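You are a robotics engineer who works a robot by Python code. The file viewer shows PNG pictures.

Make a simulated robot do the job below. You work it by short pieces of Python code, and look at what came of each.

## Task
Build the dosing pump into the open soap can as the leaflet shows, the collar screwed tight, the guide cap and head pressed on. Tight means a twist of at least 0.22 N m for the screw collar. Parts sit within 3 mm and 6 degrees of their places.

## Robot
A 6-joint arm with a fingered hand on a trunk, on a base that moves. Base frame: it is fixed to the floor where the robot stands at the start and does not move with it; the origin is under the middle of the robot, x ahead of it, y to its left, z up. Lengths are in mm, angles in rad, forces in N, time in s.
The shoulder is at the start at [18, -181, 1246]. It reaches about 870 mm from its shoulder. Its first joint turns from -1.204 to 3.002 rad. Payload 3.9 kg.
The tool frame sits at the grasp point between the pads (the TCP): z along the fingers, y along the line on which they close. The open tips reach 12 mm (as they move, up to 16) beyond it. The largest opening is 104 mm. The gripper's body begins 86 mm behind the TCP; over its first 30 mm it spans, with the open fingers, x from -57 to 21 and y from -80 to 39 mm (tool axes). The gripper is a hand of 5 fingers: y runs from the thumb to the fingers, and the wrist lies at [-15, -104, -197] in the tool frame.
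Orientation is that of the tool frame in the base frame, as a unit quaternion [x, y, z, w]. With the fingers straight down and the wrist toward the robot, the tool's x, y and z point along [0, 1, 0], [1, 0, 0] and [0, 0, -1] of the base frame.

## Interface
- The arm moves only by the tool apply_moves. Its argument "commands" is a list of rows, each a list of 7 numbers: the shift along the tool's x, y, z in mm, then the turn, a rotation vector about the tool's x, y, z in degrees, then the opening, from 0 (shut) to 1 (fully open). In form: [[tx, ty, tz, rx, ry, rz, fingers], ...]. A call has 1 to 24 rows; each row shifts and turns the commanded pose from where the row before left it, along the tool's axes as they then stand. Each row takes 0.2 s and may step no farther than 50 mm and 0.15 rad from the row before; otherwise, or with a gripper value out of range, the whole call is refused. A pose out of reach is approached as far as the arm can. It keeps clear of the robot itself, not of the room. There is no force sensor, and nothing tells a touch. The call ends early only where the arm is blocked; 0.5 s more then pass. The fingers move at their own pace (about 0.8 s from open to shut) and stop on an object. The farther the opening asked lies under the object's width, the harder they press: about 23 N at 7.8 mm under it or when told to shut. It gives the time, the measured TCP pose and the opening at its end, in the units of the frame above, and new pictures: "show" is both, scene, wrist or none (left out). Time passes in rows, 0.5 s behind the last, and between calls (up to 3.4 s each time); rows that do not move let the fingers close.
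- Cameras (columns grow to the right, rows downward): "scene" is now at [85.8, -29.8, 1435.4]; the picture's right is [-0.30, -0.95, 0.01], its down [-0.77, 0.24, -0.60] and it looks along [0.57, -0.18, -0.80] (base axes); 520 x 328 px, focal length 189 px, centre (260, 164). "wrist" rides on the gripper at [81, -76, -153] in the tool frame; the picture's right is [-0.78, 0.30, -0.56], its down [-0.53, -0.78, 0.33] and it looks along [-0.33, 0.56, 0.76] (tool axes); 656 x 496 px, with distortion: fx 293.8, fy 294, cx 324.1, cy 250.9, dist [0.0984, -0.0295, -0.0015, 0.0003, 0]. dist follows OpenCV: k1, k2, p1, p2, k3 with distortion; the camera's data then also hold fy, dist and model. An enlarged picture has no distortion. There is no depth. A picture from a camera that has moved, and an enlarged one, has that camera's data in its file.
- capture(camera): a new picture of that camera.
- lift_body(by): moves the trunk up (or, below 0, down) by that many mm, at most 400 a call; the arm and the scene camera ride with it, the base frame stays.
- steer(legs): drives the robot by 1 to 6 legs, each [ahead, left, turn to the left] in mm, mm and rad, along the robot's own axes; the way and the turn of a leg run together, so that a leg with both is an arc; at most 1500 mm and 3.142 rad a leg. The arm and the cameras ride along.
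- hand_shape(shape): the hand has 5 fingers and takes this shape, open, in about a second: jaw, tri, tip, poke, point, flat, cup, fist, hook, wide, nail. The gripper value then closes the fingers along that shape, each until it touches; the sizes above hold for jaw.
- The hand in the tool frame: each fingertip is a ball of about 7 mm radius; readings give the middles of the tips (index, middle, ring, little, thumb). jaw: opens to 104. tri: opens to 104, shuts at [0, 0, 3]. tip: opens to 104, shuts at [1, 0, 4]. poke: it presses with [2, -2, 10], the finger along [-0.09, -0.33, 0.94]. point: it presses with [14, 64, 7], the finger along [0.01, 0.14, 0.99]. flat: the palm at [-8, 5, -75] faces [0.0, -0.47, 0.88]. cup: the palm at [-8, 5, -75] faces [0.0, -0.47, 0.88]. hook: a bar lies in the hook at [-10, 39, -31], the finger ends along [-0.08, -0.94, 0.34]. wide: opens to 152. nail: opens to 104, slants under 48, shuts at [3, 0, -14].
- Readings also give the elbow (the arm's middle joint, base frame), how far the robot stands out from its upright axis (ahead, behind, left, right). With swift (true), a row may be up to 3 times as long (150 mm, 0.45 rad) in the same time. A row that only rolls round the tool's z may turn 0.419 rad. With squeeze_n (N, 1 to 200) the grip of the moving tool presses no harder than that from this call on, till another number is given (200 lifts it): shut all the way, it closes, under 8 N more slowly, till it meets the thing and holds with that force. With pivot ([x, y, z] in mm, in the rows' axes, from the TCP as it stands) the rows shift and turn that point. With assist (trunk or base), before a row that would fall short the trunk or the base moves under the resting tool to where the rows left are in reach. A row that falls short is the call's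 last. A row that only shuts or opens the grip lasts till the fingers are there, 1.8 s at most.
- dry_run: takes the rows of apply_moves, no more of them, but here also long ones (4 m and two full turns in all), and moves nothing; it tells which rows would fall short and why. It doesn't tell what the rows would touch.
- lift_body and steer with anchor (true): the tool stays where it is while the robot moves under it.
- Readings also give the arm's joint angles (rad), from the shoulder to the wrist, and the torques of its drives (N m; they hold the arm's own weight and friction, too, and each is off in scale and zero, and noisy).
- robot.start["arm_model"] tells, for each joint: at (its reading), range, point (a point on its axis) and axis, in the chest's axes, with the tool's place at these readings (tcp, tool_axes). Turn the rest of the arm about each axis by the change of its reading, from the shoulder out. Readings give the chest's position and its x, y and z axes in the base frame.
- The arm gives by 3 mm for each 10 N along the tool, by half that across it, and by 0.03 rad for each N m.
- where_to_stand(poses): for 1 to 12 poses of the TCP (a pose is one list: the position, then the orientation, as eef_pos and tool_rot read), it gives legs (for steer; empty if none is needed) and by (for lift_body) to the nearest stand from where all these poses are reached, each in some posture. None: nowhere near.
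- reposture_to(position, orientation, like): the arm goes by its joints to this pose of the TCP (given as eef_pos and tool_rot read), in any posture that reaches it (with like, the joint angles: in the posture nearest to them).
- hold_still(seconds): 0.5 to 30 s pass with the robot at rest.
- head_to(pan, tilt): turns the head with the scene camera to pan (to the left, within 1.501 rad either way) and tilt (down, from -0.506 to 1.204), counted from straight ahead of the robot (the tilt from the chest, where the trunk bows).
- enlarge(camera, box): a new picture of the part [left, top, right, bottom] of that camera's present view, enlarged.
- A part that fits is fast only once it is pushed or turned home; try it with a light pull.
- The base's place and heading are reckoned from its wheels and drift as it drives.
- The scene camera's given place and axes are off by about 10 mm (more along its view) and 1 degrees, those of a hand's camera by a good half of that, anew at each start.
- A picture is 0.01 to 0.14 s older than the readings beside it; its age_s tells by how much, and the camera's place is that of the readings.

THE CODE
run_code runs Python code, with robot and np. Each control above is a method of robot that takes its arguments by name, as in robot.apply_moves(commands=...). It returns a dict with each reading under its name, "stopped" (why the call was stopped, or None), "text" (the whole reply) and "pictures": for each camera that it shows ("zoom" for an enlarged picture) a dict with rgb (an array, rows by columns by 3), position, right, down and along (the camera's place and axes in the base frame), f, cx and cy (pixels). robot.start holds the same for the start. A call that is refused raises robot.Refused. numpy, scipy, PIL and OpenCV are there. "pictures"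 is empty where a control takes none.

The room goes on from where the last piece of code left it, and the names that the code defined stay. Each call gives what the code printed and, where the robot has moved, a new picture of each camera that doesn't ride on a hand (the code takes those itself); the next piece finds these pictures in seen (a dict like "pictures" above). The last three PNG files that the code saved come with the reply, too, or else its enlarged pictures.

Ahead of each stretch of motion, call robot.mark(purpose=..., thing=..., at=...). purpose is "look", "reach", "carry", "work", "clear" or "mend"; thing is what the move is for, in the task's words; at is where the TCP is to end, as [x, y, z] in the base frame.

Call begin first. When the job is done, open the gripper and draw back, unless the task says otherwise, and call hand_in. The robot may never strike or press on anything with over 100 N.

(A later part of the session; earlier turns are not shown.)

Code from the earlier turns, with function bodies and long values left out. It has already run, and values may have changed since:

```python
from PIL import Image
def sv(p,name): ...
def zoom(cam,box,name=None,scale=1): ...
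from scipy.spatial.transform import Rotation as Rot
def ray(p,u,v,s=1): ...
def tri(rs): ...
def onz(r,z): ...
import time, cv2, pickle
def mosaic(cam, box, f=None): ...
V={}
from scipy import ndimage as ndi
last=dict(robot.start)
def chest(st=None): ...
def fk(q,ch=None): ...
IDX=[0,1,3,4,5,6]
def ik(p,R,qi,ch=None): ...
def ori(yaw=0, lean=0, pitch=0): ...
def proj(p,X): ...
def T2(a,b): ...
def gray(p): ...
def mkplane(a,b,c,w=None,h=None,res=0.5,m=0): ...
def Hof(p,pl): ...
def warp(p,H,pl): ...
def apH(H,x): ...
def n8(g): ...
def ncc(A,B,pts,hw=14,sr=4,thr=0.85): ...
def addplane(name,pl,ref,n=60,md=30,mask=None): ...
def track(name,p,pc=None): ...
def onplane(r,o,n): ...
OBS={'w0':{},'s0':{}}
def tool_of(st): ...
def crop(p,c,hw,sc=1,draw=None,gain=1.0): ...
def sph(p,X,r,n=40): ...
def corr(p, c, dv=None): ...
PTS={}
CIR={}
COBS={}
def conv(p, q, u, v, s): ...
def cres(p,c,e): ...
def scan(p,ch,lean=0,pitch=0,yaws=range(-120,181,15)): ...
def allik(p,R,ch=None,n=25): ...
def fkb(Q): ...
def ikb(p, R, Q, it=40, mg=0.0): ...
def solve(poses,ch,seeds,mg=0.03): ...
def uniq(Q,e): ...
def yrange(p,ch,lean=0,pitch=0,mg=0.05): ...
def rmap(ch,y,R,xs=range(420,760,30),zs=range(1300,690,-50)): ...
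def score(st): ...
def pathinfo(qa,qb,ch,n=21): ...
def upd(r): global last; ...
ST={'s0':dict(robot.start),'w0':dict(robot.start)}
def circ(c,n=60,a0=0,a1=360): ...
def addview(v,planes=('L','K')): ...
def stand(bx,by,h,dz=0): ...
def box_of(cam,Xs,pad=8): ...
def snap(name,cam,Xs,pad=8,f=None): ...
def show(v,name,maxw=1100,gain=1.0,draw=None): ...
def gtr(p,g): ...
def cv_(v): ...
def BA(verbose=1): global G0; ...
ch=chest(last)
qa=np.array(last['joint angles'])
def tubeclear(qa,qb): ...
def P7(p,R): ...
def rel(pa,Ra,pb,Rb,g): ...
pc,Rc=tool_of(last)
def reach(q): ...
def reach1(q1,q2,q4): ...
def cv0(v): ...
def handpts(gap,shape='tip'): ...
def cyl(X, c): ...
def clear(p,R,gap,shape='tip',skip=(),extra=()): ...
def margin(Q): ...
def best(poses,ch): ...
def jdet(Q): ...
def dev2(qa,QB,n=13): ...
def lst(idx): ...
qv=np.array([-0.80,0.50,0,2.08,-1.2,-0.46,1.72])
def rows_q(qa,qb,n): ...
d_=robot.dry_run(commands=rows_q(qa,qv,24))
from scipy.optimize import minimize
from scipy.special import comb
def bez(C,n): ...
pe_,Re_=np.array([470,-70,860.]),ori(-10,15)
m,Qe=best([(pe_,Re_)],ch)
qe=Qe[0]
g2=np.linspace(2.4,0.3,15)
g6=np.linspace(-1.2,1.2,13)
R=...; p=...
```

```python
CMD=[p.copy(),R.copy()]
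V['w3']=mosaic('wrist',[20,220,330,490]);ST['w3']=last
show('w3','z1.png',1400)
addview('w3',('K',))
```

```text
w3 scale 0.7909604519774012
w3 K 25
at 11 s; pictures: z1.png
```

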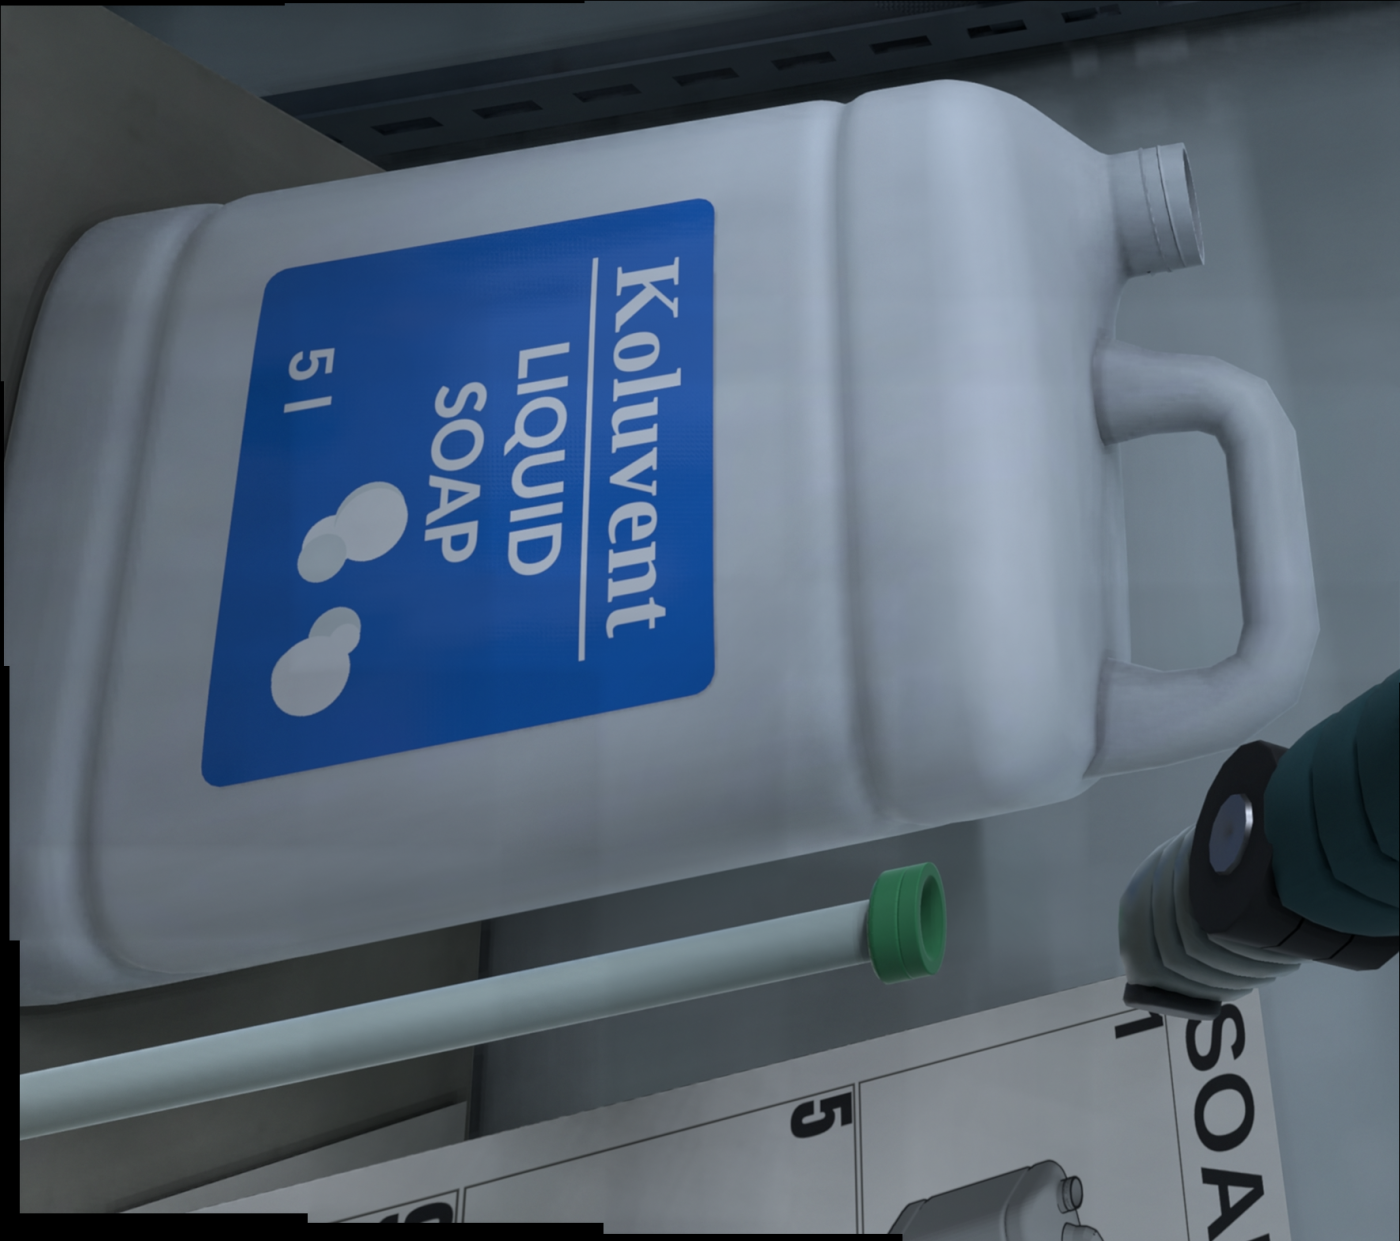

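```python
s_=0.7909604519774012
OBS['w3']['m_neck']=np.array([1193.5,204])/s_;OBS['w3']['m_tube']=np.array([932,918.])/s_
BA(0)
def lab(p):
    if 'lab' not in p:
        im=p['rgb'].astype(np.float32);p['lab']=cv2.GaussianBlur(im,(0,0),0.8)
    return p['lab']
def edges(p,c,a0=0,a1=360,sr=5,n=None,pol=0,dr=0.0,tol=1.6,X=None):
    # edge points near the projected circle c; pol=+1: brighter outside, -1: darker outside
    L=lab(p);u0=proj(p,circ(c,40));rad=np.linalg.norm(u0-u0.mean(0),axis=1).mean()
    n=n or int(np.clip(rad*2*np.pi*(a1-a0)/360/4,16,90))
    u=proj(p,circ(c,n,a0,a1));c2=c.copy();c2[3]+=0.05
    t=proj(p,circ(c,n,a0+.2,a1+.2))-u;t/=np.linalg.norm(t,axis=1)[:,None];nr=np.c_[t[:,1],-t[:,0]]
    k=(nr*(proj(p,circ(c2,n,a0,a1))-u)).sum(1)/0.05;nr*=np.sign(k)[:,None];k=np.abs(k)
    W=sr*1.5+dr*k.max()+4;ss=np.arange(-W,W+.01,0.25)
    P=u[:,None]+ss[None,:,None]*nr[:,None]
    pr=sum(np.stack([ndi.map_coordinates(L[...,i],[P[...,1]+o*t[:,1:2],P[...,0]+o*t[:,0:1]],order=1,mode='nearest') for i in range(3)],-1) for o in(-1,0,1))/3
    g=np.gradient(ndi.gaussian_filter1d(pr,2,axis=1),0.25,axis=1)
    gm=np.linalg.norm(g,axis=2)
    if pol: gm=gm*(np.sign(g.sum(2))==pol)
    gs=np.sqrt(gm);bst=None
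    for dx in np.arange(-sr,sr+.01,0.5):
        for dy in np.arange(-sr,sr+.01,0.5):
            for d in (np.arange(-dr,dr+1e-6,max(0.5/k.mean(),1e-3)) if dr else [0]):
                o=nr@[dx,dy]+d*k;j=np.clip(np.round((o+W)/0.25).astype(int),0,len(ss)-1);sc=gs[np.arange(n),j].sum()
                if bst is None or sc>bst[0]: bst=(sc,o)
    o=bst[1];A=np.c_[nr,k/k.mean()]
    for it in range(2):
        m=np.where(np.abs(ss[None]-o[:,None])<=tol,gm,-1);j=np.clip(m.argmax(1),1,len(ss)-2);i=np.arange(n)
        a,b,cc=gm[i,j-1],gm[i,j],gm[i,j+1];ok=(b>=a)&(b>=cc)&(b>0.7)
        s=ss[j]+0.25*0.5*(a-cc)/np.minimum(a-2*b+cc,-1e-6)*ok
        if ok.sum()<6: return np.zeros((0,2))
        w=ok*1.
        for _ in range(4):
            x=np.linalg.lstsq(A*w[:,None],s*w,rcond=None)[0];r=s-A@x;w=ok/np.sqrt(1+(r/0.4)**2)
        o=A@x
    ok&=np.abs(r)<1.0
    e=(u+s[:,None]*nr)[ok];H,Wd=L.shape[:2]
    return e[(e[:,0]>3)&(e[:,1]>3)&(e[:,0]<Wd-4)&(e[:,1]<H-4)]
def sheet(items,name,size=260,cols=4,gain=1.5):
    ims=[]
    for v,X,R,draw,txt in items:
        p=cv_(v) if isinstance(v,str) else v
        u=proj(p,X);hw=max(12,R*p['f']/((X-p['position'])@p['along']))
        im,_=crop(p,u,hw,size/2/hw,draw,gain);im=cv2.resize(im,(size,size));cv2.putText(im,txt,(3,14),0,0.45,(255,255,255),1);ims.append(im)
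    while len(ims)%cols: ims.append(np.zeros_like(ims[0]))
    Image.fromarray(np.vstack([np.hstack(ims[i:i+cols]) for i in range(0,len(ims),cols)])).save(name)
p=cv_('w3')
for n,u in [('hpost base',(1110,340)),('hpost mid',(1165,352)),('hbend1',(1215,356)),('hbend2',(1267,381)),('htop1',(1296,432)),('htop2',(1319,628)),('hin',(1205,431)),('hin2',(1228,470)),('neck base R',(1130,280)),('neck top R',(1203,264)),('neck top L',(1185,143)),('neck base L',(1108,155)),('top',(1122,480))]:
    print(n,onplane(ray(p,u[0]/s_,u[1]/s_),PTS['m_neck'],np.array([1,0,0])))
print(PTS['m_neck'],PTS['m_tube'],PTS['m_gask'],PTS['m_b1'])
init={'gask_o':('m_gask',19.5),'gask_i':('m_gask',13.3),'hous_o':('m_hous',13),'hous_i':('m_hous',10.3),'cap_o':('m_cap',17),'cap_i':('m_cap',5.3),'col_i':('m_collar',13.5),'tube_o':('m_tube',9),'head_o':('m_head',17),'neck_o':('m_neck',19),'neck_i':('m_neck',17)}
for k,(m,r) in init.items(): CIR[k]=np.r_[PTS[m],r]
it=[(v,CIR[k][:3],CIR[k][3]*1.5,[(proj(cv_(v),circ(CIR[kk],30)),(255,255,0)) for kk in CIR if kk[:4]==k[:4]],v+k) for k in ['gask_o','hous_o','cap_o','col_i','tube_o','neck_o'] for v in ['w0','w1','w2','s2']]
sheet(it,'z1.png',240)
```

```text
hpost base [702.55  35.32 956.12]
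hpost mid [702.55  28.72 971.55]
hbend1 [702.55  24.81 985.77]
hbend2 [702.55  14.64 999.57]
htop1 [ 702.55   -1.55 1005.42]
htop2 [ 702.55  -55.11 1002.88]
hin [702.55   3.56 979.89]
hin2 [702.55  -8.6  984.77]
neck base R [702.55  52.62 964.03]
neck top R [702.55  53.55 986.19]
neck top L [702.55  94.02 986.1 ]
neck base L [702.55  94.44 962.02]
top [702.55  -5.82 954.97]
[702.55  73.32 986.1 ] [562.95 -99.49 937.05] [507.66 -59.68 718.77] [601.06 144.45 706.42]
at 11 s; pictures: z1.png
```

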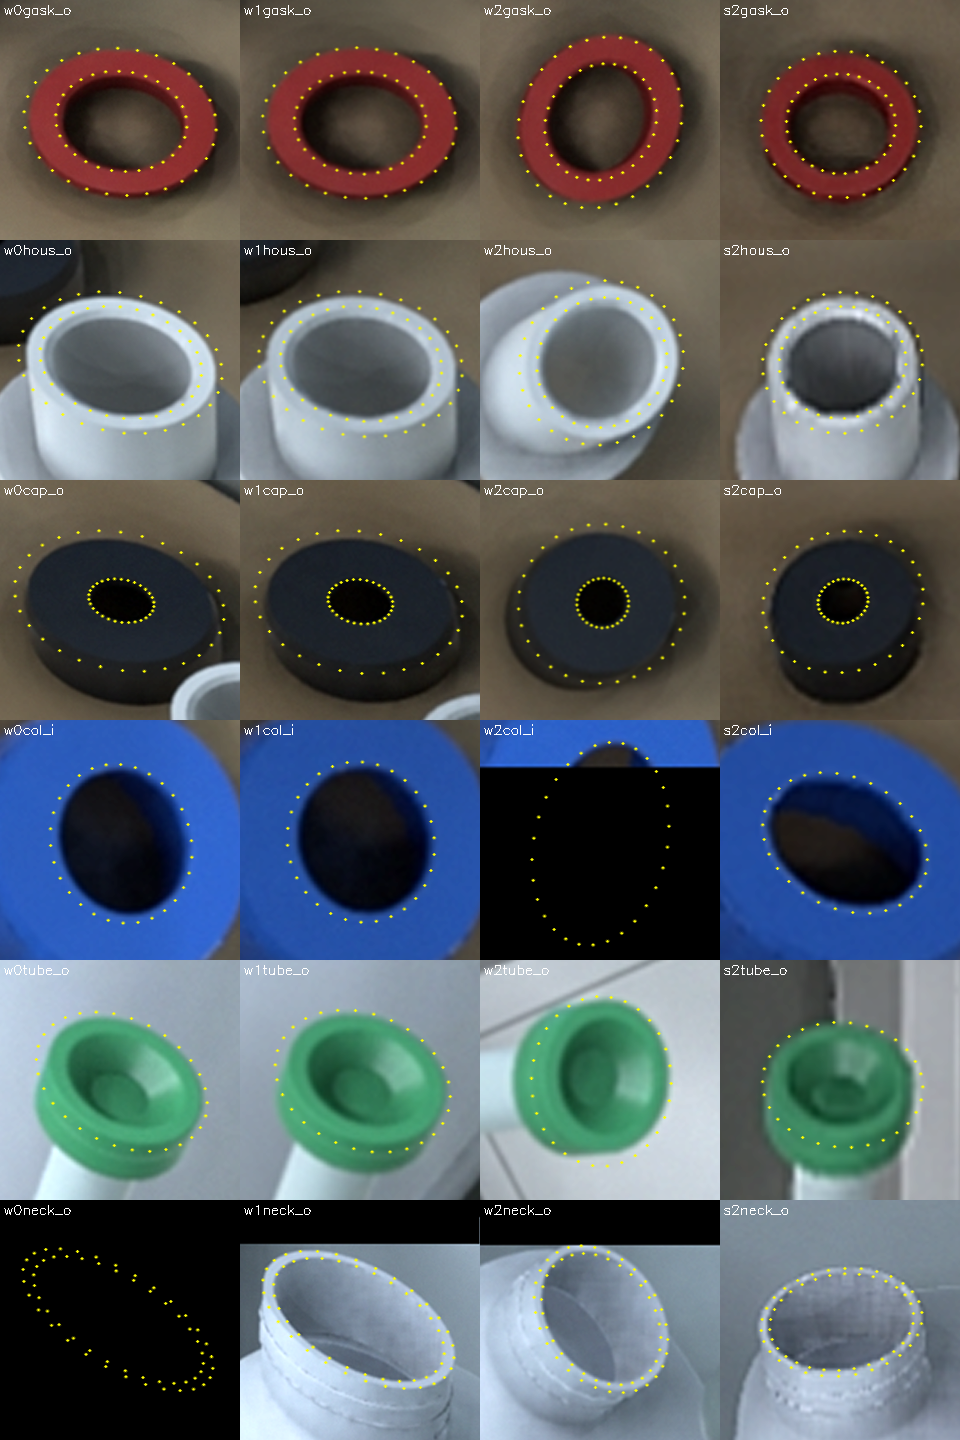

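```python
from scipy.spatial.transform import Slerp
from scipy.interpolate import PchipInterpolator,CubicSpline
GRIP=1.0
OB={'tube':[(563.5,-99.5,5,931),(563,-99.5,8.5,937)],'th':[(564,-99.4,12,755)],'hous':[(513,0,12,803),(513,0,19.5,775)],'ball':[(564,-52.7,6,719)],'spring':[(503,-160,9,753),(503,-160,15,718)],'cap':[(558.5,62,15,723)],'pist':[(514,111,9,767)],'head':[(523,-262,18,740)],'collar':[(533.5,-384,25,736)],'post':[(493,-259,6,722)]}
HANDLE=np.array([[702.5,18,955],[702.5,15,980],[702.5,7,991],[702.5,-5,995],[702.5,-53,994],[702.5,-68,980],[702.5,-70,950]],float)
def mkrows(poses,gs):
    rows=[];pa,Ra=CMD
    for (pb,Rb),g in zip(poses,gs):
        rows.append(rel(pa,Ra,pb,Rb,float(g)));pa,Ra=np.array(pb,float),Rb
    return rows
def track_q(poses):
    ch=chest(last);q=np.array(last['joint angles']);out=[];es=[]
    for p,R in poses:
        Q,e,_=ikb(((np.array(p)-ch[1])@ch[0])[None],(ch[0].T@R)[None],q[None],it=25);q=Q[0];out.append(q);es.append(e[0])
    return np.array(out),np.array(es)
def check(poses,gs,shape=None,skip=(),gap=None):
    shape=shape or last['shape'];Q,e=track_q(poses)
    cl=[clear(np.array(p),R,gap if gap is not None else 104*g,shape,skip) for (p,R),g in zip(poses,gs)];i=int(np.argmin([c[0] for c in cl]))
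    rows=mkrows(poses,gs);a=np.array(rows)
    dq=np.abs(np.diff(np.vstack([last['joint angles'],Q]),axis=0)).max()
    print('rows',len(rows),'maxstep %.1f mm %.3f rad'%(np.linalg.norm(a[:,:3],axis=1).max(),np.radians(np.linalg.norm(a[:,3:6],axis=1).max())),'ikerr %.1f'%e.max(),'margin %.2f'%margin(Q).min(),'dq %.2f'%dq,'clear %.1f %s @%d'%(*cl[i],i),'qend',Q[-1][IDX])
    if len(rows)<=24: 
        t=robot.dry_run(commands=rows)['text'].split('\n')[0];print('dry:',t);return 'every row' in t and e.max()<1
    n=int(np.ceil(len(rows)/24));ix=list(range(len(rows)-1,-1,-n))[::-1]
    t=robot.dry_run(commands=mkrows([poses[i] for i in ix],[gs[i] for i in ix]))['text'].split('\n')[0];print('dry:',t);return 'every row' in t and e.max()<1
def run(poses,gs,**kw):
    global GRIP
    for i in range(0,len(poses),24):
        ps=poses[i:i+24];r=upd(robot.apply_moves(commands=mkrows(ps,gs[i:i+24]),**kw))
        if r['stopped']:
            print('STOPPED',r['stopped']);print(r['text']);CMD[:]=list(tool_of(last));return r
        CMD[:]=[np.array(ps[-1][0],float),ps[-1][1]]
    GRIP=gs[-1];status();return r
def status():
    p,R=tool_of(last)
    print('t',last['time_s'],'tcp',p,'err',p-CMD[0],'roterr',np.degrees(Rot.from_matrix(R@CMD[1].T).as_rotvec()),'gap',last['finger_gap'],'tips',last['fingertips'][0],last['fingertips'][1],last['fingertips'][4],'\n  q',last['joint angles'],'tq',last['joint torques'],'chest',last['chest position'])
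def ease(n,a=True,b=True):
    t=(np.arange(n)+0.5)/n;v=np.ones(n);k=min(0.35,3/n)
    if a: v=np.minimum(v,0.25+0.75*t/k)
    if b: v=np.minimum(v,0.2+0.8*(1-t)/k)
    s=np.cumsum(v);return s/s[-1]
def path(wps,v=35,w=0.11,g=None,n=None):
    # smooth path through waypoints [(p,R)] from the commanded pose; v mm and w rad per row
    P=np.array([CMD[0]]+[a[0] for a in wps],float);Rs=Rot.from_matrix(np.array([CMD[1]]+[a[1] for a in wps]))
    ang=np.array([(Rs[i].inv()*Rs[i+1]).magnitude() for i in range(len(wps))])
    L=np.maximum(np.maximum(np.linalg.norm(np.diff(P,axis=0),axis=1)/v,ang/w),1e-3);T=np.r_[0,np.cumsum(L)]
    fp=PchipInterpolator(T,P);sl=Slerp(T,Rs)
    n=n or max(1,int(np.ceil(T[-1]+(2 if T[-1]>1.5 else 0.5))))
    while True:
        t=np.minimum(ease(n)*T[-1],T[-1]);ps=list(zip(fp(t),sl(t).as_matrix()))
        a=np.array(mkrows(ps,[0]*n))
        if np.linalg.norm(a[:,:3],axis=1).max()<49 and np.radians(np.linalg.norm(a[:,3:6],axis=1).max())<0.148: break
        n+=1
    if g is None: gs=[GRIP]*n
    elif np.isscalar(g): gs=[g]*n
    else: gs=list(np.interp(t,T,[GRIP]+list(g)))
    return ps,gs
ch=chest(last);qa=np.array(last['joint angles'])
pe_,Re_=np.array([480,-66,830.]),ori(-10,15)
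m,Qe=best([(pe_,Re_)],ch);qe=Qe[0]
off=CMD[0]-fk(qa,ch)[0]
qm=np.array([-0.62,0.5,0,2.16,-0.9,-0.7,1.2])
QQ=bez(np.array([qa,qm,qe]),9)[1:]
wps=[fk(q,ch)[:2] for q in QQ]
print(off,jdet(QQ)[0]);print(np.array([w[0] for w in wps]))
ps,gs=path(wps,v=25,w=0.09,g=0.5);check(ps,gs,gap=80)
```

```text
[ 1.47 -0.03 -1.12] [-0.11 -0.14 -0.19 -0.25 -0.33 -0.44 -0.57 -0.72]
[[ 493.2   -63.63 1026.11]
 [ 504.9   -82.1  1020.51]
 [ 513.66 -100.45 1005.26]
 [ 518.11 -115.21  980.59]
 [ 517.27 -122.6   947.74]
 [ 510.6  -118.85  909.08]
 [ 498.04 -100.71  868.24]
 [ 479.94  -65.97  830.01]]
rows 22 maxstep 19.6 mm 0.087 rad ikerr 0.0 margin 0.16 dq 0.07 clear 2.7 tube @16 qend [-0.32  0.2   1.89 -0.18 -0.96  1.01]
dry: every row is in reach
at 11 s; pictures: scene
```

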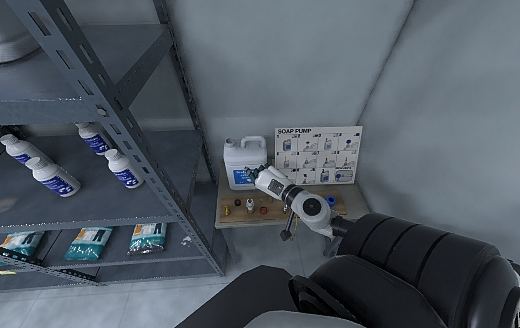

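```python
pe_=np.array([478,-62,830.])
Rm=Slerp([0,1],Rot.from_matrix([CMD[1],Re_]))(0.55).as_matrix()
for wp in ([(pe_,Re_)],[((468,-68,935),Rm),(pe_,Re_)]):
    ps,gs=path(wp,v=22,w=0.09,g=0.5);check(ps,gs,gap=70);print(jdet(track_q(ps)[0])[0]);print(track_q(ps)[0][::3][:,IDX])
```

```text
rows 21 maxstep 10.3 mm 0.088 rad ikerr 0.0 margin 0.09 dq 0.49 clear 37.8 tube @20 qend [-0.32  0.18  1.89 -0.19 -0.97  1.  ]
dry: every row is in reach
[-0.06 -0.03 -0.04 -0.08 -0.11 -0.14 -0.17 -0.21 -0.24 -0.28 -0.32 -0.36 -0.41 -0.45 -0.5  -0.55 -0.59 -0.64 -0.68 -0.71 -0.73]
[[-0.67  0.72  2.11 -1.18 -0.29  1.04]
 [-0.59  0.34  2.19 -0.47 -0.34  0.19]
 [-0.54  0.22  2.16 -0.43 -0.46  0.25]
 [-0.48  0.15  2.11 -0.42 -0.59  0.41]
 [-0.43  0.13  2.05 -0.4  -0.72  0.59]
 [-0.38  0.14  1.99 -0.33 -0.84  0.77]
 [-0.33  0.17  1.92 -0.23 -0.94  0.95]]
rows 21 maxstep 13.6 mm 0.088 rad ikerr 0.0 margin 0.12 dq 0.31 clear 37.8 tube @20 qend [-0.32  0.18  1.89 -0.19 -0.97  1.  ]
dry: every row is in reach
[-0.06 -0.04 -0.03 -0.05 -0.08 -0.11 -0.14 -0.17 -0.2  -0.24 -0.27 -0.31 -0.36 -0.4  -0.45 -0.5  -0.56 -0.61 -0.67 -0.7  -0.73]
[[-0.68  0.74  2.11 -1.19 -0.3   1.07]
 [-0.64  0.42  2.2  -0.61 -0.34  0.4 ]
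 [-0.6   0.28  2.22 -0.47 -0.49  0.35]
 [-0.55  0.21  2.2  -0.42 -0.63  0.46]
 [-0.48  0.17  2.14 -0.38 -0.76  0.6 ]
 [-0.42  0.16  2.05 -0.32 -0.87  0.78]
 [-0.34  0.17  1.94 -0.22 -0.95  0.95]]
at 11 s; pictures: scene
```

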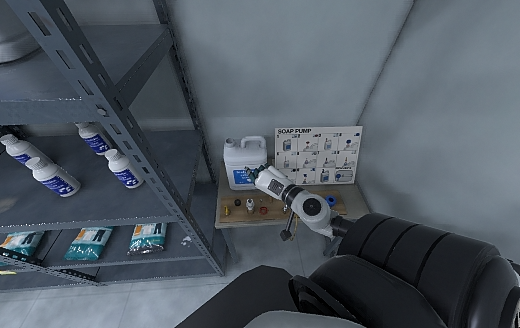

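```python
m,Qe=best([(pe_,Re_)],ch);qe=Qe[0]
def cost(x):
    qm=np.zeros(7);qm[IDX]=x;QQ=bez(np.array([qa,qm,qe]),11);pp,RR,_,_=fkb(QQ);pp=pp@ch[0].T+ch[1];RR=ch[0]@RR
    L=np.linalg.norm(np.diff(pp,axis=0),axis=1).sum();Rs=Rot.from_matrix(RR);A=(Rs[:-1].inv()*Rs[1:]).magnitude().sum()
    cl=min(clear(a,b,70)[0] for a,b in zip(pp[3:],RR[3:]));dt=jdet(QQ)[0][1:].max()
    return L+150*A+10*max(0,32-cl)+5000*max(0,dt+0.11)+2000*max(0,0.14-margin(QQ).min())+10*np.sum((qm-(qa+qe)/2)**2)
s=minimize(cost,((qa+qe)/2)[IDX]+[-.15,0,.1,0,0,0],method='Nelder-Mead',options=dict(maxfev=700));qm=np.zeros(7);qm[IDX]=s.x
QQ=bez(np.array([qa,qm,qe]),11)[1:];wps=[fk(q,ch)[:2] for q in QQ];print(qm,jdet(QQ)[0]);print(np.array([w[0] for w in wps]))
ps,gs=path(wps,v=25,w=0.11,g=0.5);ok=check(ps,gs,gap=70);print(jdet(track_q(ps)[0])[0])
```

```text
[-0.68  0.15  0.    2.09 -0.87 -0.64  1.35] [-0.11 -0.14 -0.19 -0.24 -0.3  -0.37 -0.45 -0.53 -0.63 -0.73]
[[ 481.99  -64.27 1009.26]
 [ 482.91  -79.8   992.89]
 [ 482.62  -93.18  973.66]
 [ 481.13 -103.06  952.05]
 [ 478.8  -108.4   928.87]
 [ 476.2  -108.54  905.15]
 [ 474.06 -103.33  882.1 ]
 [ 473.14  -93.16  861.04]
 [ 474.2   -78.93  843.26]
 [ 477.94  -61.97  830.01]]
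rows 18 maxstep 20.9 mm 0.110 rad ikerr 0.0 margin 0.14 dq 0.11 clear 31.5 tube @11 qend [-0.32  0.18  1.89 -0.19 -0.97  1.  ]
dry: every row is in reach
[-0.08 -0.09 -0.1  -0.12 -0.13 -0.15 -0.17 -0.2  -0.23 -0.26 -0.3  -0.35 -0.4  -0.47 -0.55 -0.63 -0.69 -0.73]
at 11 s; pictures: scene
```

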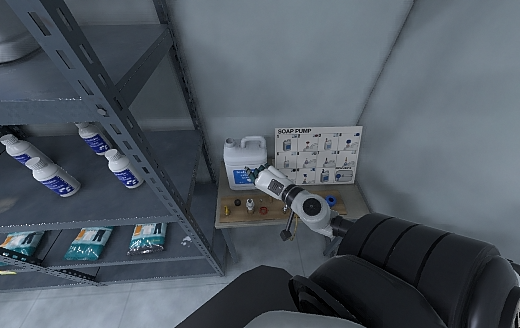

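```python
robot.mark(purpose='reach',thing='gasket',at=[507.7,-59.7,716])
r=run(ps,gs)
BOARD=[PTS[k] for k in ['m_gask','m_ball','m_hous','m_spring','m_cap','m_th','m_pist']]
V['w4']=mosaic('wrist',[60,40,440,440],f=1176.);ST['w4']=last
show('w4','z1.png',1300)
```

```text
t 15.9 tcp [478.2 -62.2 828.7] err [ 0.26 -0.23 -1.31] roterr [ 0.11  0.1  -0.14] gap 51.9 tips [0.0, 32.7, 4.1] [-8.4, -3.2, -48.3] [-0.9, -34.0, 2.9] 
  q [-0.316, 0.175, 0.0, 1.899, -0.194, -0.976, 1.004] tq [4.36, 3.94, -0.24, 9.49, -0.88, 0.82, -0.2] chest [-19.8, -17.8, 1342.7]
w4 scale 0.8333333333333334
at 16 s; pictures: scene, z1.png
```

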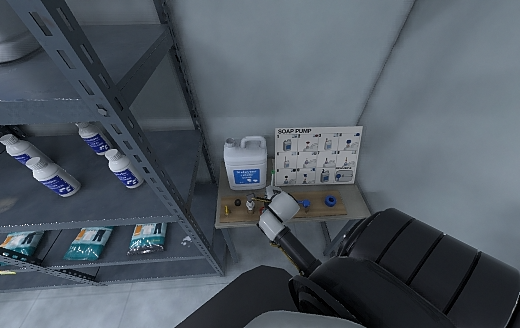

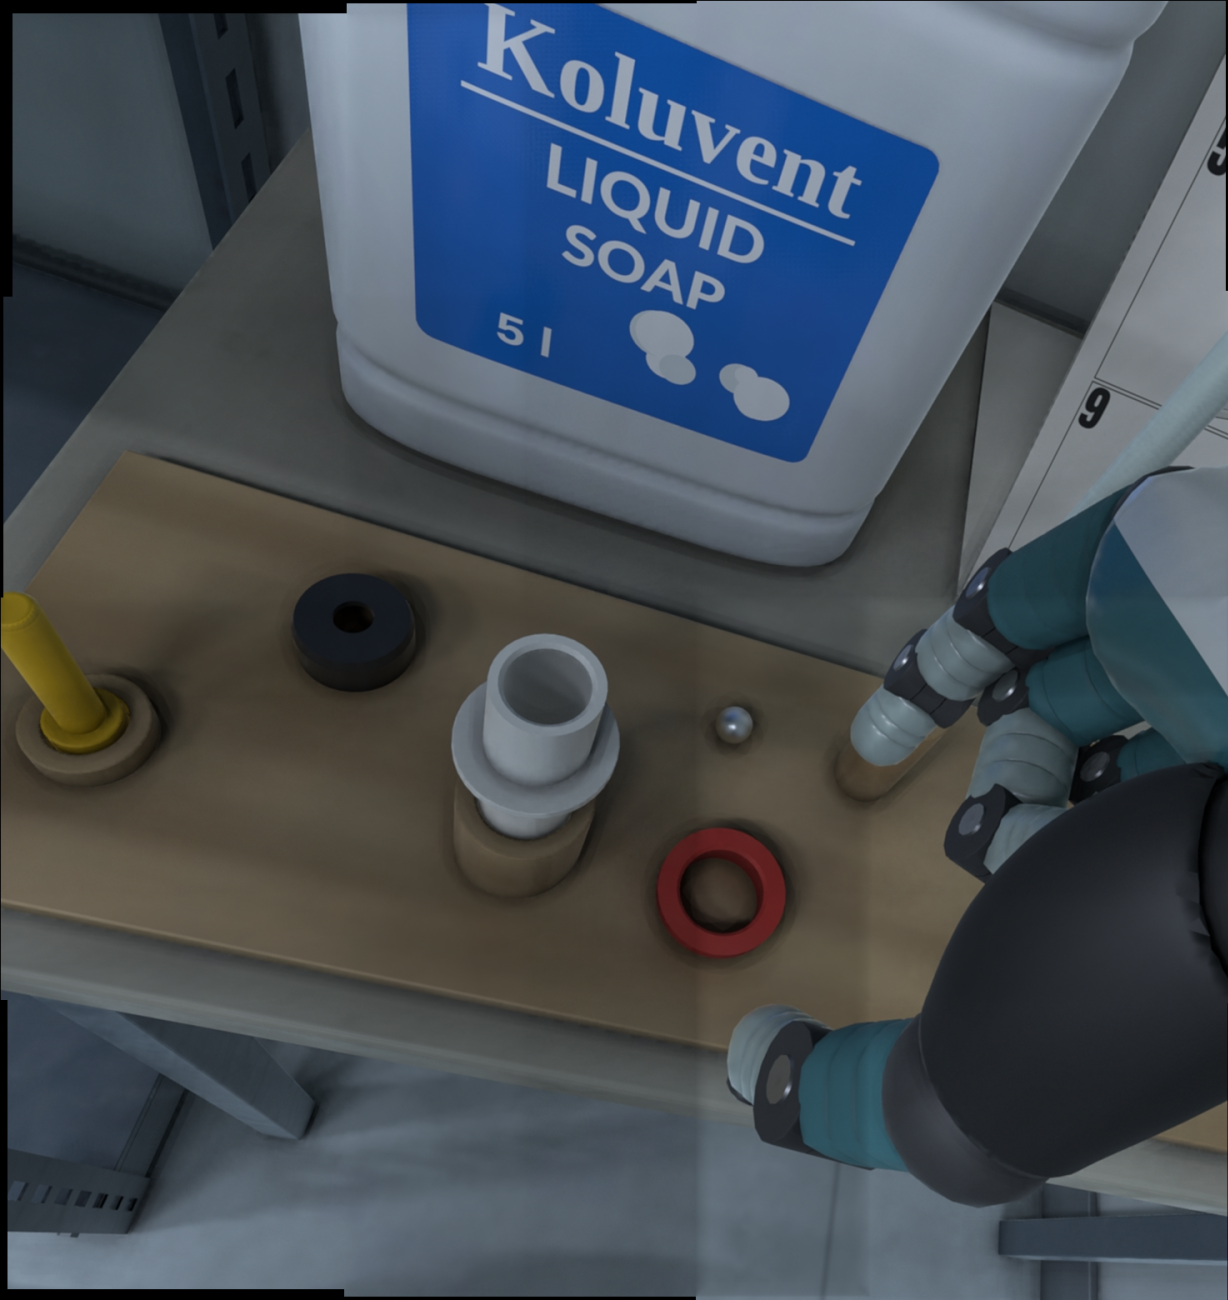

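```python
s_=0.8333333333333334
addview('w4',('K',))
for k,u in [('m_ball',(734.5,725)),('m_cap',(352.5,616.5)),('m_hous',(548,684)),('m_gask',(721.5,890.5)),('m_b1',(127,451)),('m_pist',(16,608))]: OBS['w4'][k]=np.array(u)/s_
BA(0)
init={'gask_i':('m_gask',12.4),'gask_o':('m_gask',18.7),'hous_o':('m_hous',12),'cap_i':('m_cap',5.1),'cap_o':('m_cap',15),'col_i':('m_collar',12.4),'tube_o':('m_tube',8.4),'head_o':('m_head',17),'neck_o':('m_neck',19),'neck_i':('m_neck',17.2)}
CIR.clear()
for k,(m,r) in init.items(): CIR[k]=np.r_[PTS[m],r]
def far(p,c,half=95):
    a=np.degrees(np.arctan2(c[1]-p['position'][1],c[0]-p['position'][0]));return a-half,a+half
USE={'gask_i':'s0 w0 s1 w1 s2 w2 w4','gask_o':'s0 w0 s1 w1 s2 w2 w4','hous_o':'s0 w0 s1 w1 s2 w2 w4','cap_i':'w0 w1 w2 w4','cap_o':'w0 w1 w2 w4 s2','col_i':'s0 w0 s1 w1 s2','tube_o':'s0 w0 s1 w1 s2 w2 w3','head_o':'s0 w0 s1 w1 s2','neck_o':'s0 s1 w1 s2 w2','neck_i':'s0 s1 w1 s2 w2'}
MODE={'gask_i':(180,1),'gask_o':(90,0),'hous_o':(180,-1),'cap_i':(180,1),'cap_o':(90,1),'col_i':(180,1),'tube_o':(90,0),'head_o':(90,0),'neck_o':(180,-1),'neck_i':(180,1)}
def getc(v,k,sr=2,dr=0.4):
    p=cv_(v);h,pol=MODE[k];e=edges(p,CIR[k],*far(p,CIR[k],h),sr=sr,pol=pol,dr=dr,tol=1.2)
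    if len(e)>=8: COBS.setdefault(v,{})[k]=e
for k in USE:
    for v in USE[k].split(): getc(v,k)
BA(2)
it=[(v,CIR[k][:3],CIR[k][3]*1.4,[(COBS[v][kk],(255,255,0)) for kk in COBS[v] if kk[:4]==k[:4]],v+k) for k,vs in [('gask_o','w0 w2 w4 s2'),('hous_o','w0 w2 w4 s2'),('cap_o','w0 w2 w4 s2'),('neck_o','w1 w2 s0 s2'),('tube_o','w0 w2 w3 s2')] for v in vs.split()]
sheet(it,'z1.png',260)
```

```text
w4 K 23
scene [-0.16 -0.88 -1.18  0.52  0.98 10.92  0.08] +- [0.12 0.13 0.15 0.98 0.95 1.58 0.16]
wrist [ 0.34  0.32  0.08 -0.35  1.23  8.44 -0.11] +- [0.11 0.08 0.11 0.62 0.49 0.74 0.12]
G [ 0.11  0.81 -0.51]
s0 [ 0.01 -0.   -0.01  0.13  0.28  0.26] rms 0.41 103 {}
w0 [-0.01  0.04 -0.    0.05 -0.61  0.04] rms 0.23 101 {}
s1 [ 0.   -0.01 -0.02  0.12 -0.28 -0.44] rms 0.27 90 {}
w1 [-0.09 -0.05 -0.01  0.13  0.08 -0.59] rms 0.37 89 {}
s2 [-0.02 -0.02 -0.01 -0.26  0.    0.18] rms 0.24 90 {}
w2 [ 0.05  0.    0.05 -0.1   0.27  0.37] rms 0.33 58 {}
w3 [ 0.1   0.05 -0.05 -0.24 -0.13  0.21] rms 0.13 27 {}
w4 [-0.02 -0.03  0.02  0.15  0.27 -0.11] rms 0.18 29 {}
m_cap [559.58  62.34 722.53] [1.03 0.82 1.61]
m_hous [513.72   0.36 802.28] [0.87 0.66 1.3 ]
m_ball [565.69 -52.8  712.28] [0.99 0.72 1.46]
m_gask [509.9  -59.18 715.45] [0.89 0.68 1.43]
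m_spring [ 504.34 -160.34  752.15] [1.65 0.75 3.16]
m_head [ 524.7 -262.4  739.1] [2.22 1.18 4.08]
m_post [ 495.04 -259.85  721.11] [1.19 0.94 2.  ]
m_collar [ 535.35 -384.92  734.56] [2.91 2.37 5.21]
m_tube [563.93 -99.67 936.72] [0.8  0.71 0.67]
m_th [565.35 -99.61 754.65] [1.66 0.8  2.73]
m_b1 [601.32 144.43 706.89] [1.02 0.93 1.32]
m_b2 [ 605.11 -450.37  706.83] [1.68 1.19 1.39]
m_b3 [ 471.98 -450.1   706.87] [1.55 1.14 1.45]
m_l1 [ 799.37 -134.66  966.3 ] [3.73 1.18 2.41]
m_l2 [ 655.11 -130.26  700.31] [1.51 0.9  2.26]
m_l3 [ 643.64 -553.65  700.27] [2.31 1.95 2.31]
m_neck [703.07  73.25 985.95] [0.83 0.93 0.84]
m_pist [515.02 110.96 766.85] [0.93 0.93 1.46]
gask_i [510.39 -59.42 713.92  12.6 ] [0.77 0.65 0.85 0.03]
gask_o [510.45 -59.45 715.07  19.03] [0.77 0.65 0.87 0.07]
hous_o [513.94   0.35 802.1   12.06] [0.67 0.63 0.76 0.03]
cap_i [559.78  62.44 722.16   5.24] [0.76 0.72 0.93 0.03]
cap_o [559.92  62.55 721.93  14.91] [0.76 0.71 0.91 0.07]
col_i [ 536.97 -386.22  731.82   12.29] [1.32 0.87 1.2  0.06]
tube_o [564.72 -99.54 936.48   8.14] [0.61 0.7  0.64 0.04]
head_o [ 528.7  -264.32  731.68   16.94] [1.08 0.74 1.1  0.1 ]
neck_o [704.05  73.83 985.33  19.1 ] [0.74 0.91 0.75 0.06]
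neck_i [704.08  73.88 985.22  17.05] [0.74 0.91 0.75 0.05]
at 16 s; pictures: z1.png
```

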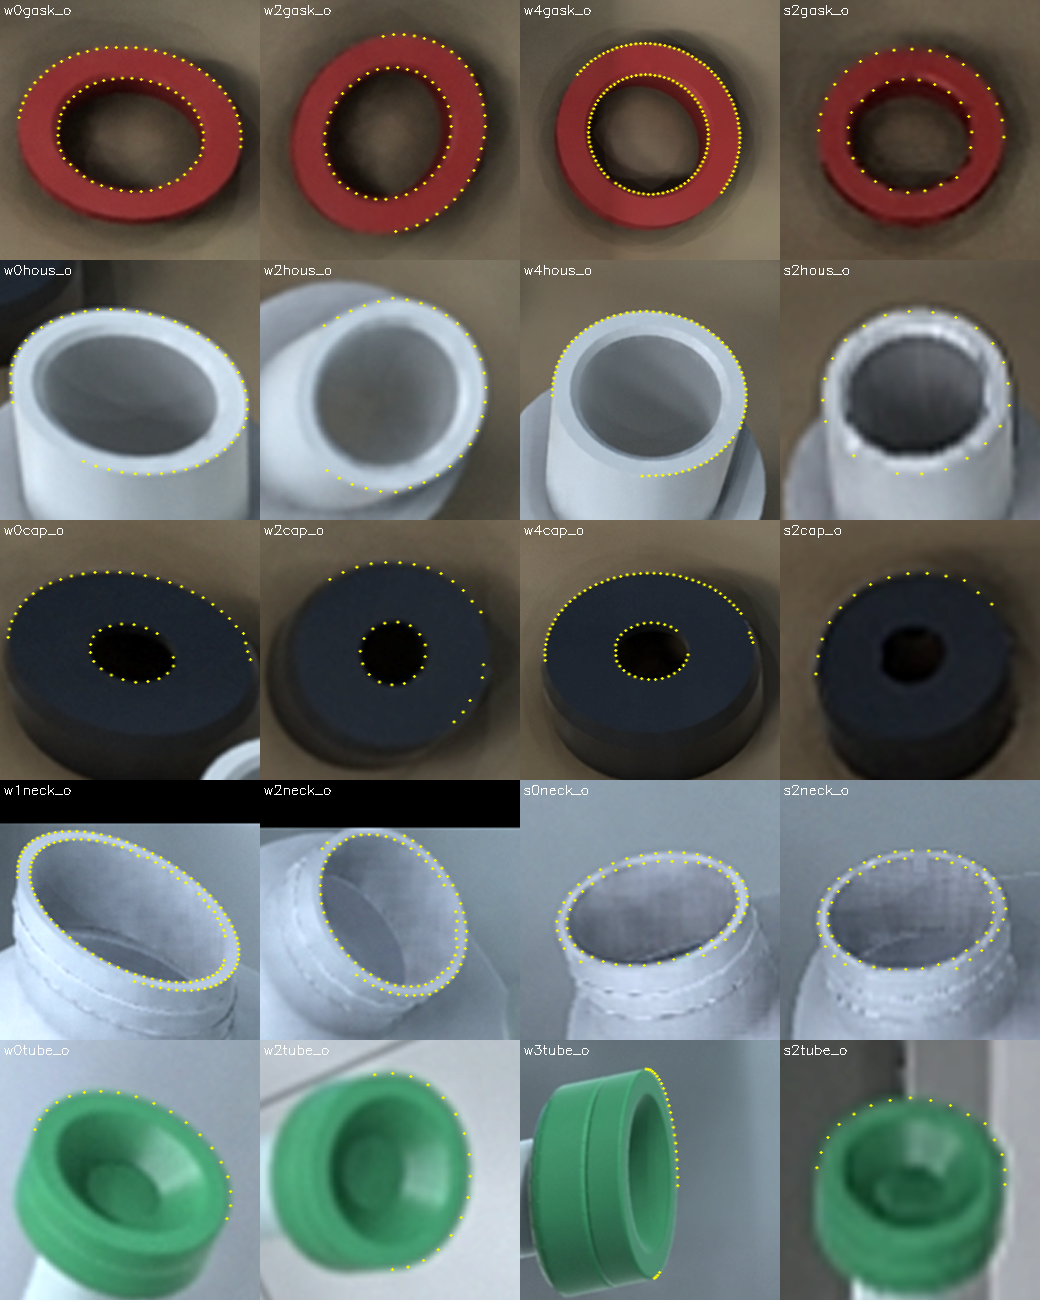

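```python
def unwrap(p,c,r,z0,z1,side='near',res=0.1,half=70):
    a=np.arctan2(p['position'][1]-c[1],p['position'][0]-c[0])+(0 if side=='near' else np.pi)
    A,Z=np.meshgrid(a+np.radians(np.linspace(-half,half,200)),np.arange(z1,z0,-res))
    u=proj(p,np.stack([c[0]+r*np.cos(A),c[1]+r*np.sin(A),Z],-1)).astype(np.float32)
    im=np.clip(cv2.remap(p['rgb'],u[...,0],u[...,1],cv2.INTER_CUBIC)*1.8,0,255).astype(np.uint8)
    im=np.hstack([np.zeros((len(im),45,3),np.uint8),im]);st=1 if res<=0.06 else (2 if res<=0.12 else 5)
    for z in range(int(np.ceil(z0/st))*st,int(z1)+1,st):
        y=int(round((z1-z)/res));cv2.line(im,(36,y),(50,y),(255,255,0),1);cv2.putText(im,str(z),(0,y+4),0,0.38,(255,255,0),1)
    return im
g=CIR['gask_o']
Image.fromarray(np.hstack([unwrap(cv_(v),g,r,700,720,s,0.05) for v,r,s in [('w0',19,'near'),('w0',12.5,'far'),('w4',19,'near'),('w4',12.5,'far')]])).save('z1.png')
h=CIR['hous_o']
Image.fromarray(np.hstack([unwrap(cv_(v),h,r,700,806,s,0.2) for v,r,s in [('w0',12,'near'),('w0',19,'near'),('w4',12,'near'),('w4',19,'near')]])).save('z2.png')
OB={'tube':[(565,-99.5,5,931),(564.7,-99.5,8.3,937)],'th':[(565.3,-99.5,12,755)],'hous':[(514,0.3,12,803),(514,0.3,19.5,775)],'ball':[(565.7,-52.8,6,718)],'spring':[(505,-160.5,9,752),(505,-160.5,15,718)],'cap':[(559.8,62.5,16,722)],'pist':[(515,111,9,767)],'head':[(528,-264,18,733)],'collar':[(537,-386,25,733)],'post':[(495,-260,6,722)]}
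HANDLE=HANDLE+[1.5,0.5,-0.7]
PIN=np.array([0,-0.3,3.6])
Rg=ori(-12,15);pg=np.array([510.4,-59.4,713.9])-Rg@PIN+[0,0,0.8];print(pg)
ps,gs=path([(pg+[-8,0,45],Rg),(pg+[0,0,12],Rg),(pg,Rg)],v=18,g=[0.47,0.47,0.47]);check(ps,gs)
```

```text
[510.5  -60.37 718.18]
rows 9 maxstep 17.7 mm 0.009 rad ikerr 0.0 margin 0.11 dq 0.09 clear 13.1 th @8 qend [-0.14  0.15  1.34 -0.31 -0.61  1.14]
dry: every row is in reach
at 16 s; pictures: scene, z1.png, z2.png
```

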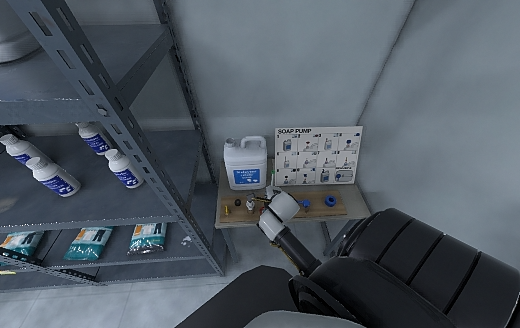

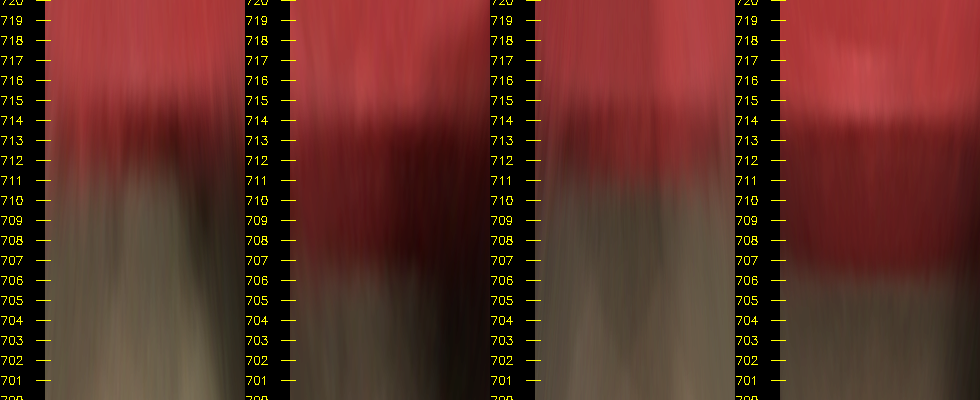

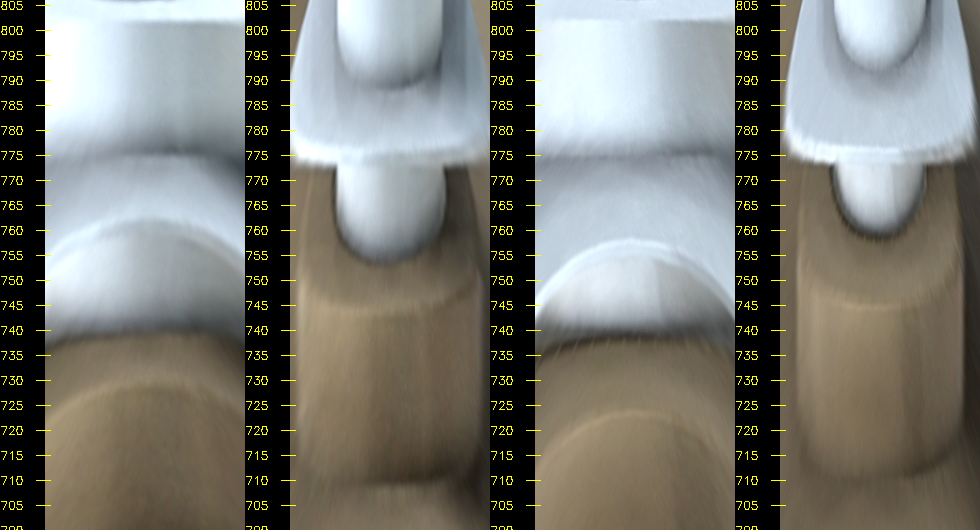

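```python
r=run(ps,gs)
def tipsW(st=None):
    st=st or last;p,R=tool_of(st);return p+np.array(st['fingertips'])@R.T
V['w5']=mosaic('wrist',[215,225,405,420]);ST['w5']=last
p5=cv_('w5');T=tipsW();print(T[[0,4]],T[[0,4]].mean(0))
show('w5','z1.png',1100,1.3,[(proj(p5,circ(CIR['gask_o'])),(255,255,0)),(proj(p5,circ(CIR['gask_i'])),(255,255,0)),(sph(p5,T[0],7.4),(0,255,255)),(sph(p5,T[4],7.4),(0,255,255)),(sph(p5,PTS['m_ball'],5.7),(255,255,0))])
```

```text
t 18.0 tcp [510.9 -60.2 720.5] err [0.4  0.17 2.32] roterr [0.3  0.15 0.07] gap 49.9 tips [-0.2, 31.7, 4.6] [-8.4, -3.2, -48.3] [0.6, -32.8, 2.5] 
  q [-0.152, 0.145, 0.0, 1.372, -0.297, -0.623, 1.124] tq [5.41, 4.99, -0.02, 7.2, -0.56, 0.72, -0.19] chest [-19.7, -17.7, 1342.7]
[[542.11 -65.75 715.9 ]
 [479.06 -52.21 718.36]] [510.58 -58.98 717.13]
w5 scale 0.9540329575021682
at 18 s; pictures: scene, z1.png
```

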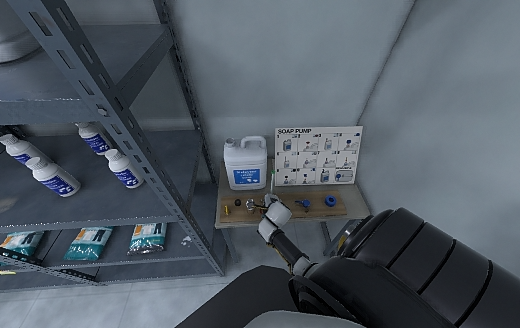

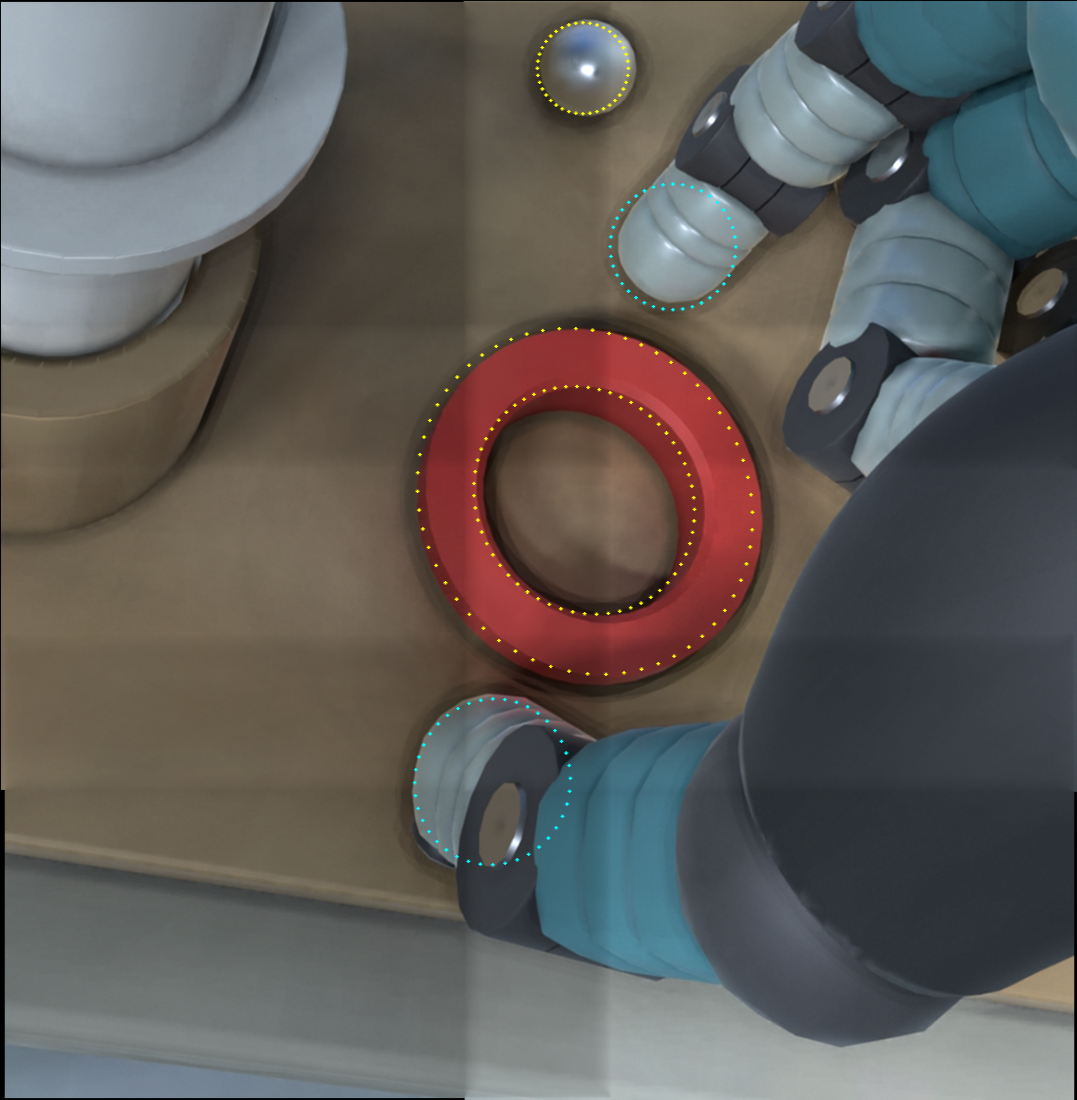

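```python
s_=0.9540329575021682
OBS['w5']={'m_ball':np.array([585,66.5])/s_};COBS['w5']={}
getc('w5','gask_i',12,0.5);getc('w5','gask_o',12,0.5)
CIR['flange']=np.array([514,0.35,775,18.5]);MODE['flange']=(180,0)
BA(0)
for v in ('w0','w1','w4'):
    p=cv_(v);a=far(p,CIR['flange'],0)[0]
    COBS[v]['flange']=np.vstack([edges(p,CIR['flange'],a+50,a+310,sr=2,dr=0.8,pol=0)])
p=cv_('w5');COBS['w5']['flange']=edges(p,CIR['flange'],-130,-50,sr=6,dr=0.3)
BA(1)
p5=cv_('w5')
show('w5','z1.png',1100,1.3,[(COBS['w5'][k],(255,255,0)) for k in COBS['w5']])
sheet([(v,CIR['flange'][:3],26,[(COBS[v]['flange'],(255,255,0))],v) for v in ('w0','w1','w4','w5')],'z2.png')
```

```text
scene [-0.13 -0.92 -1.23  1.29  1.29 11.79  0.06] +- [0.12 0.13 0.15 0.95 0.9  1.54 0.16]
wrist [ 0.43  0.32  0.04 -0.34  1.72  8.88 -0.15] +- [0.1  0.08 0.11 0.61 0.46 0.7  0.12]
G [ 0.73  1.19 -0.55]
s2 [-0.01 -0.01  0.01 -0.39 -0.06  0.3 ] rms 0.25 90 {}
w2 [-0.01  0.02  0.06 -0.07  0.3   0.48] rms 0.33 58 {}
w3 [ 0.07  0.07 -0.03 -0.12 -0.08  0.13] rms 0.12 27 {}
w4 [-0.03 -0.    0.05  0.48 -0.07 -0.48] rms 0.35 29 {}
w5 [ 0.28 -0.06 -0.06 -0.37  0.42  0.23] rms 0.76 1 {}
gask_i [510.55 -59.74 714.74  12.57] [0.68 0.6  0.77 0.03]
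gask_o [510.63 -59.78 715.65  19.01] [0.68 0.6  0.78 0.05]
hous_o [514.07  -0.03 802.5   12.05] [0.61 0.59 0.72 0.03]
cap_i [559.89  61.99 722.72   5.24] [0.7  0.65 0.87 0.03]
cap_o [560.04  62.11 722.49  14.89] [0.7  0.65 0.85 0.07]
col_i [ 537.26 -385.96  732.65   12.27] [1.22 0.8  1.14 0.06]
tube_o [564.78 -99.73 936.84   8.13] [0.56 0.67 0.63 0.03]
head_o [ 528.95 -264.28  732.46   16.92] [0.99 0.68 1.05 0.1 ]
neck_o [703.89  73.49 985.54  19.08] [0.71 0.87 0.73 0.06]
neck_i [703.92  73.54 985.42  17.03] [0.71 0.87 0.73 0.05]
flange [514.29   0.04 774.11  18.73] [0.63 0.59 0.74 0.04]
w5 scale 0.9540329575021682
at 18 s; pictures: z1.png, z2.png
```

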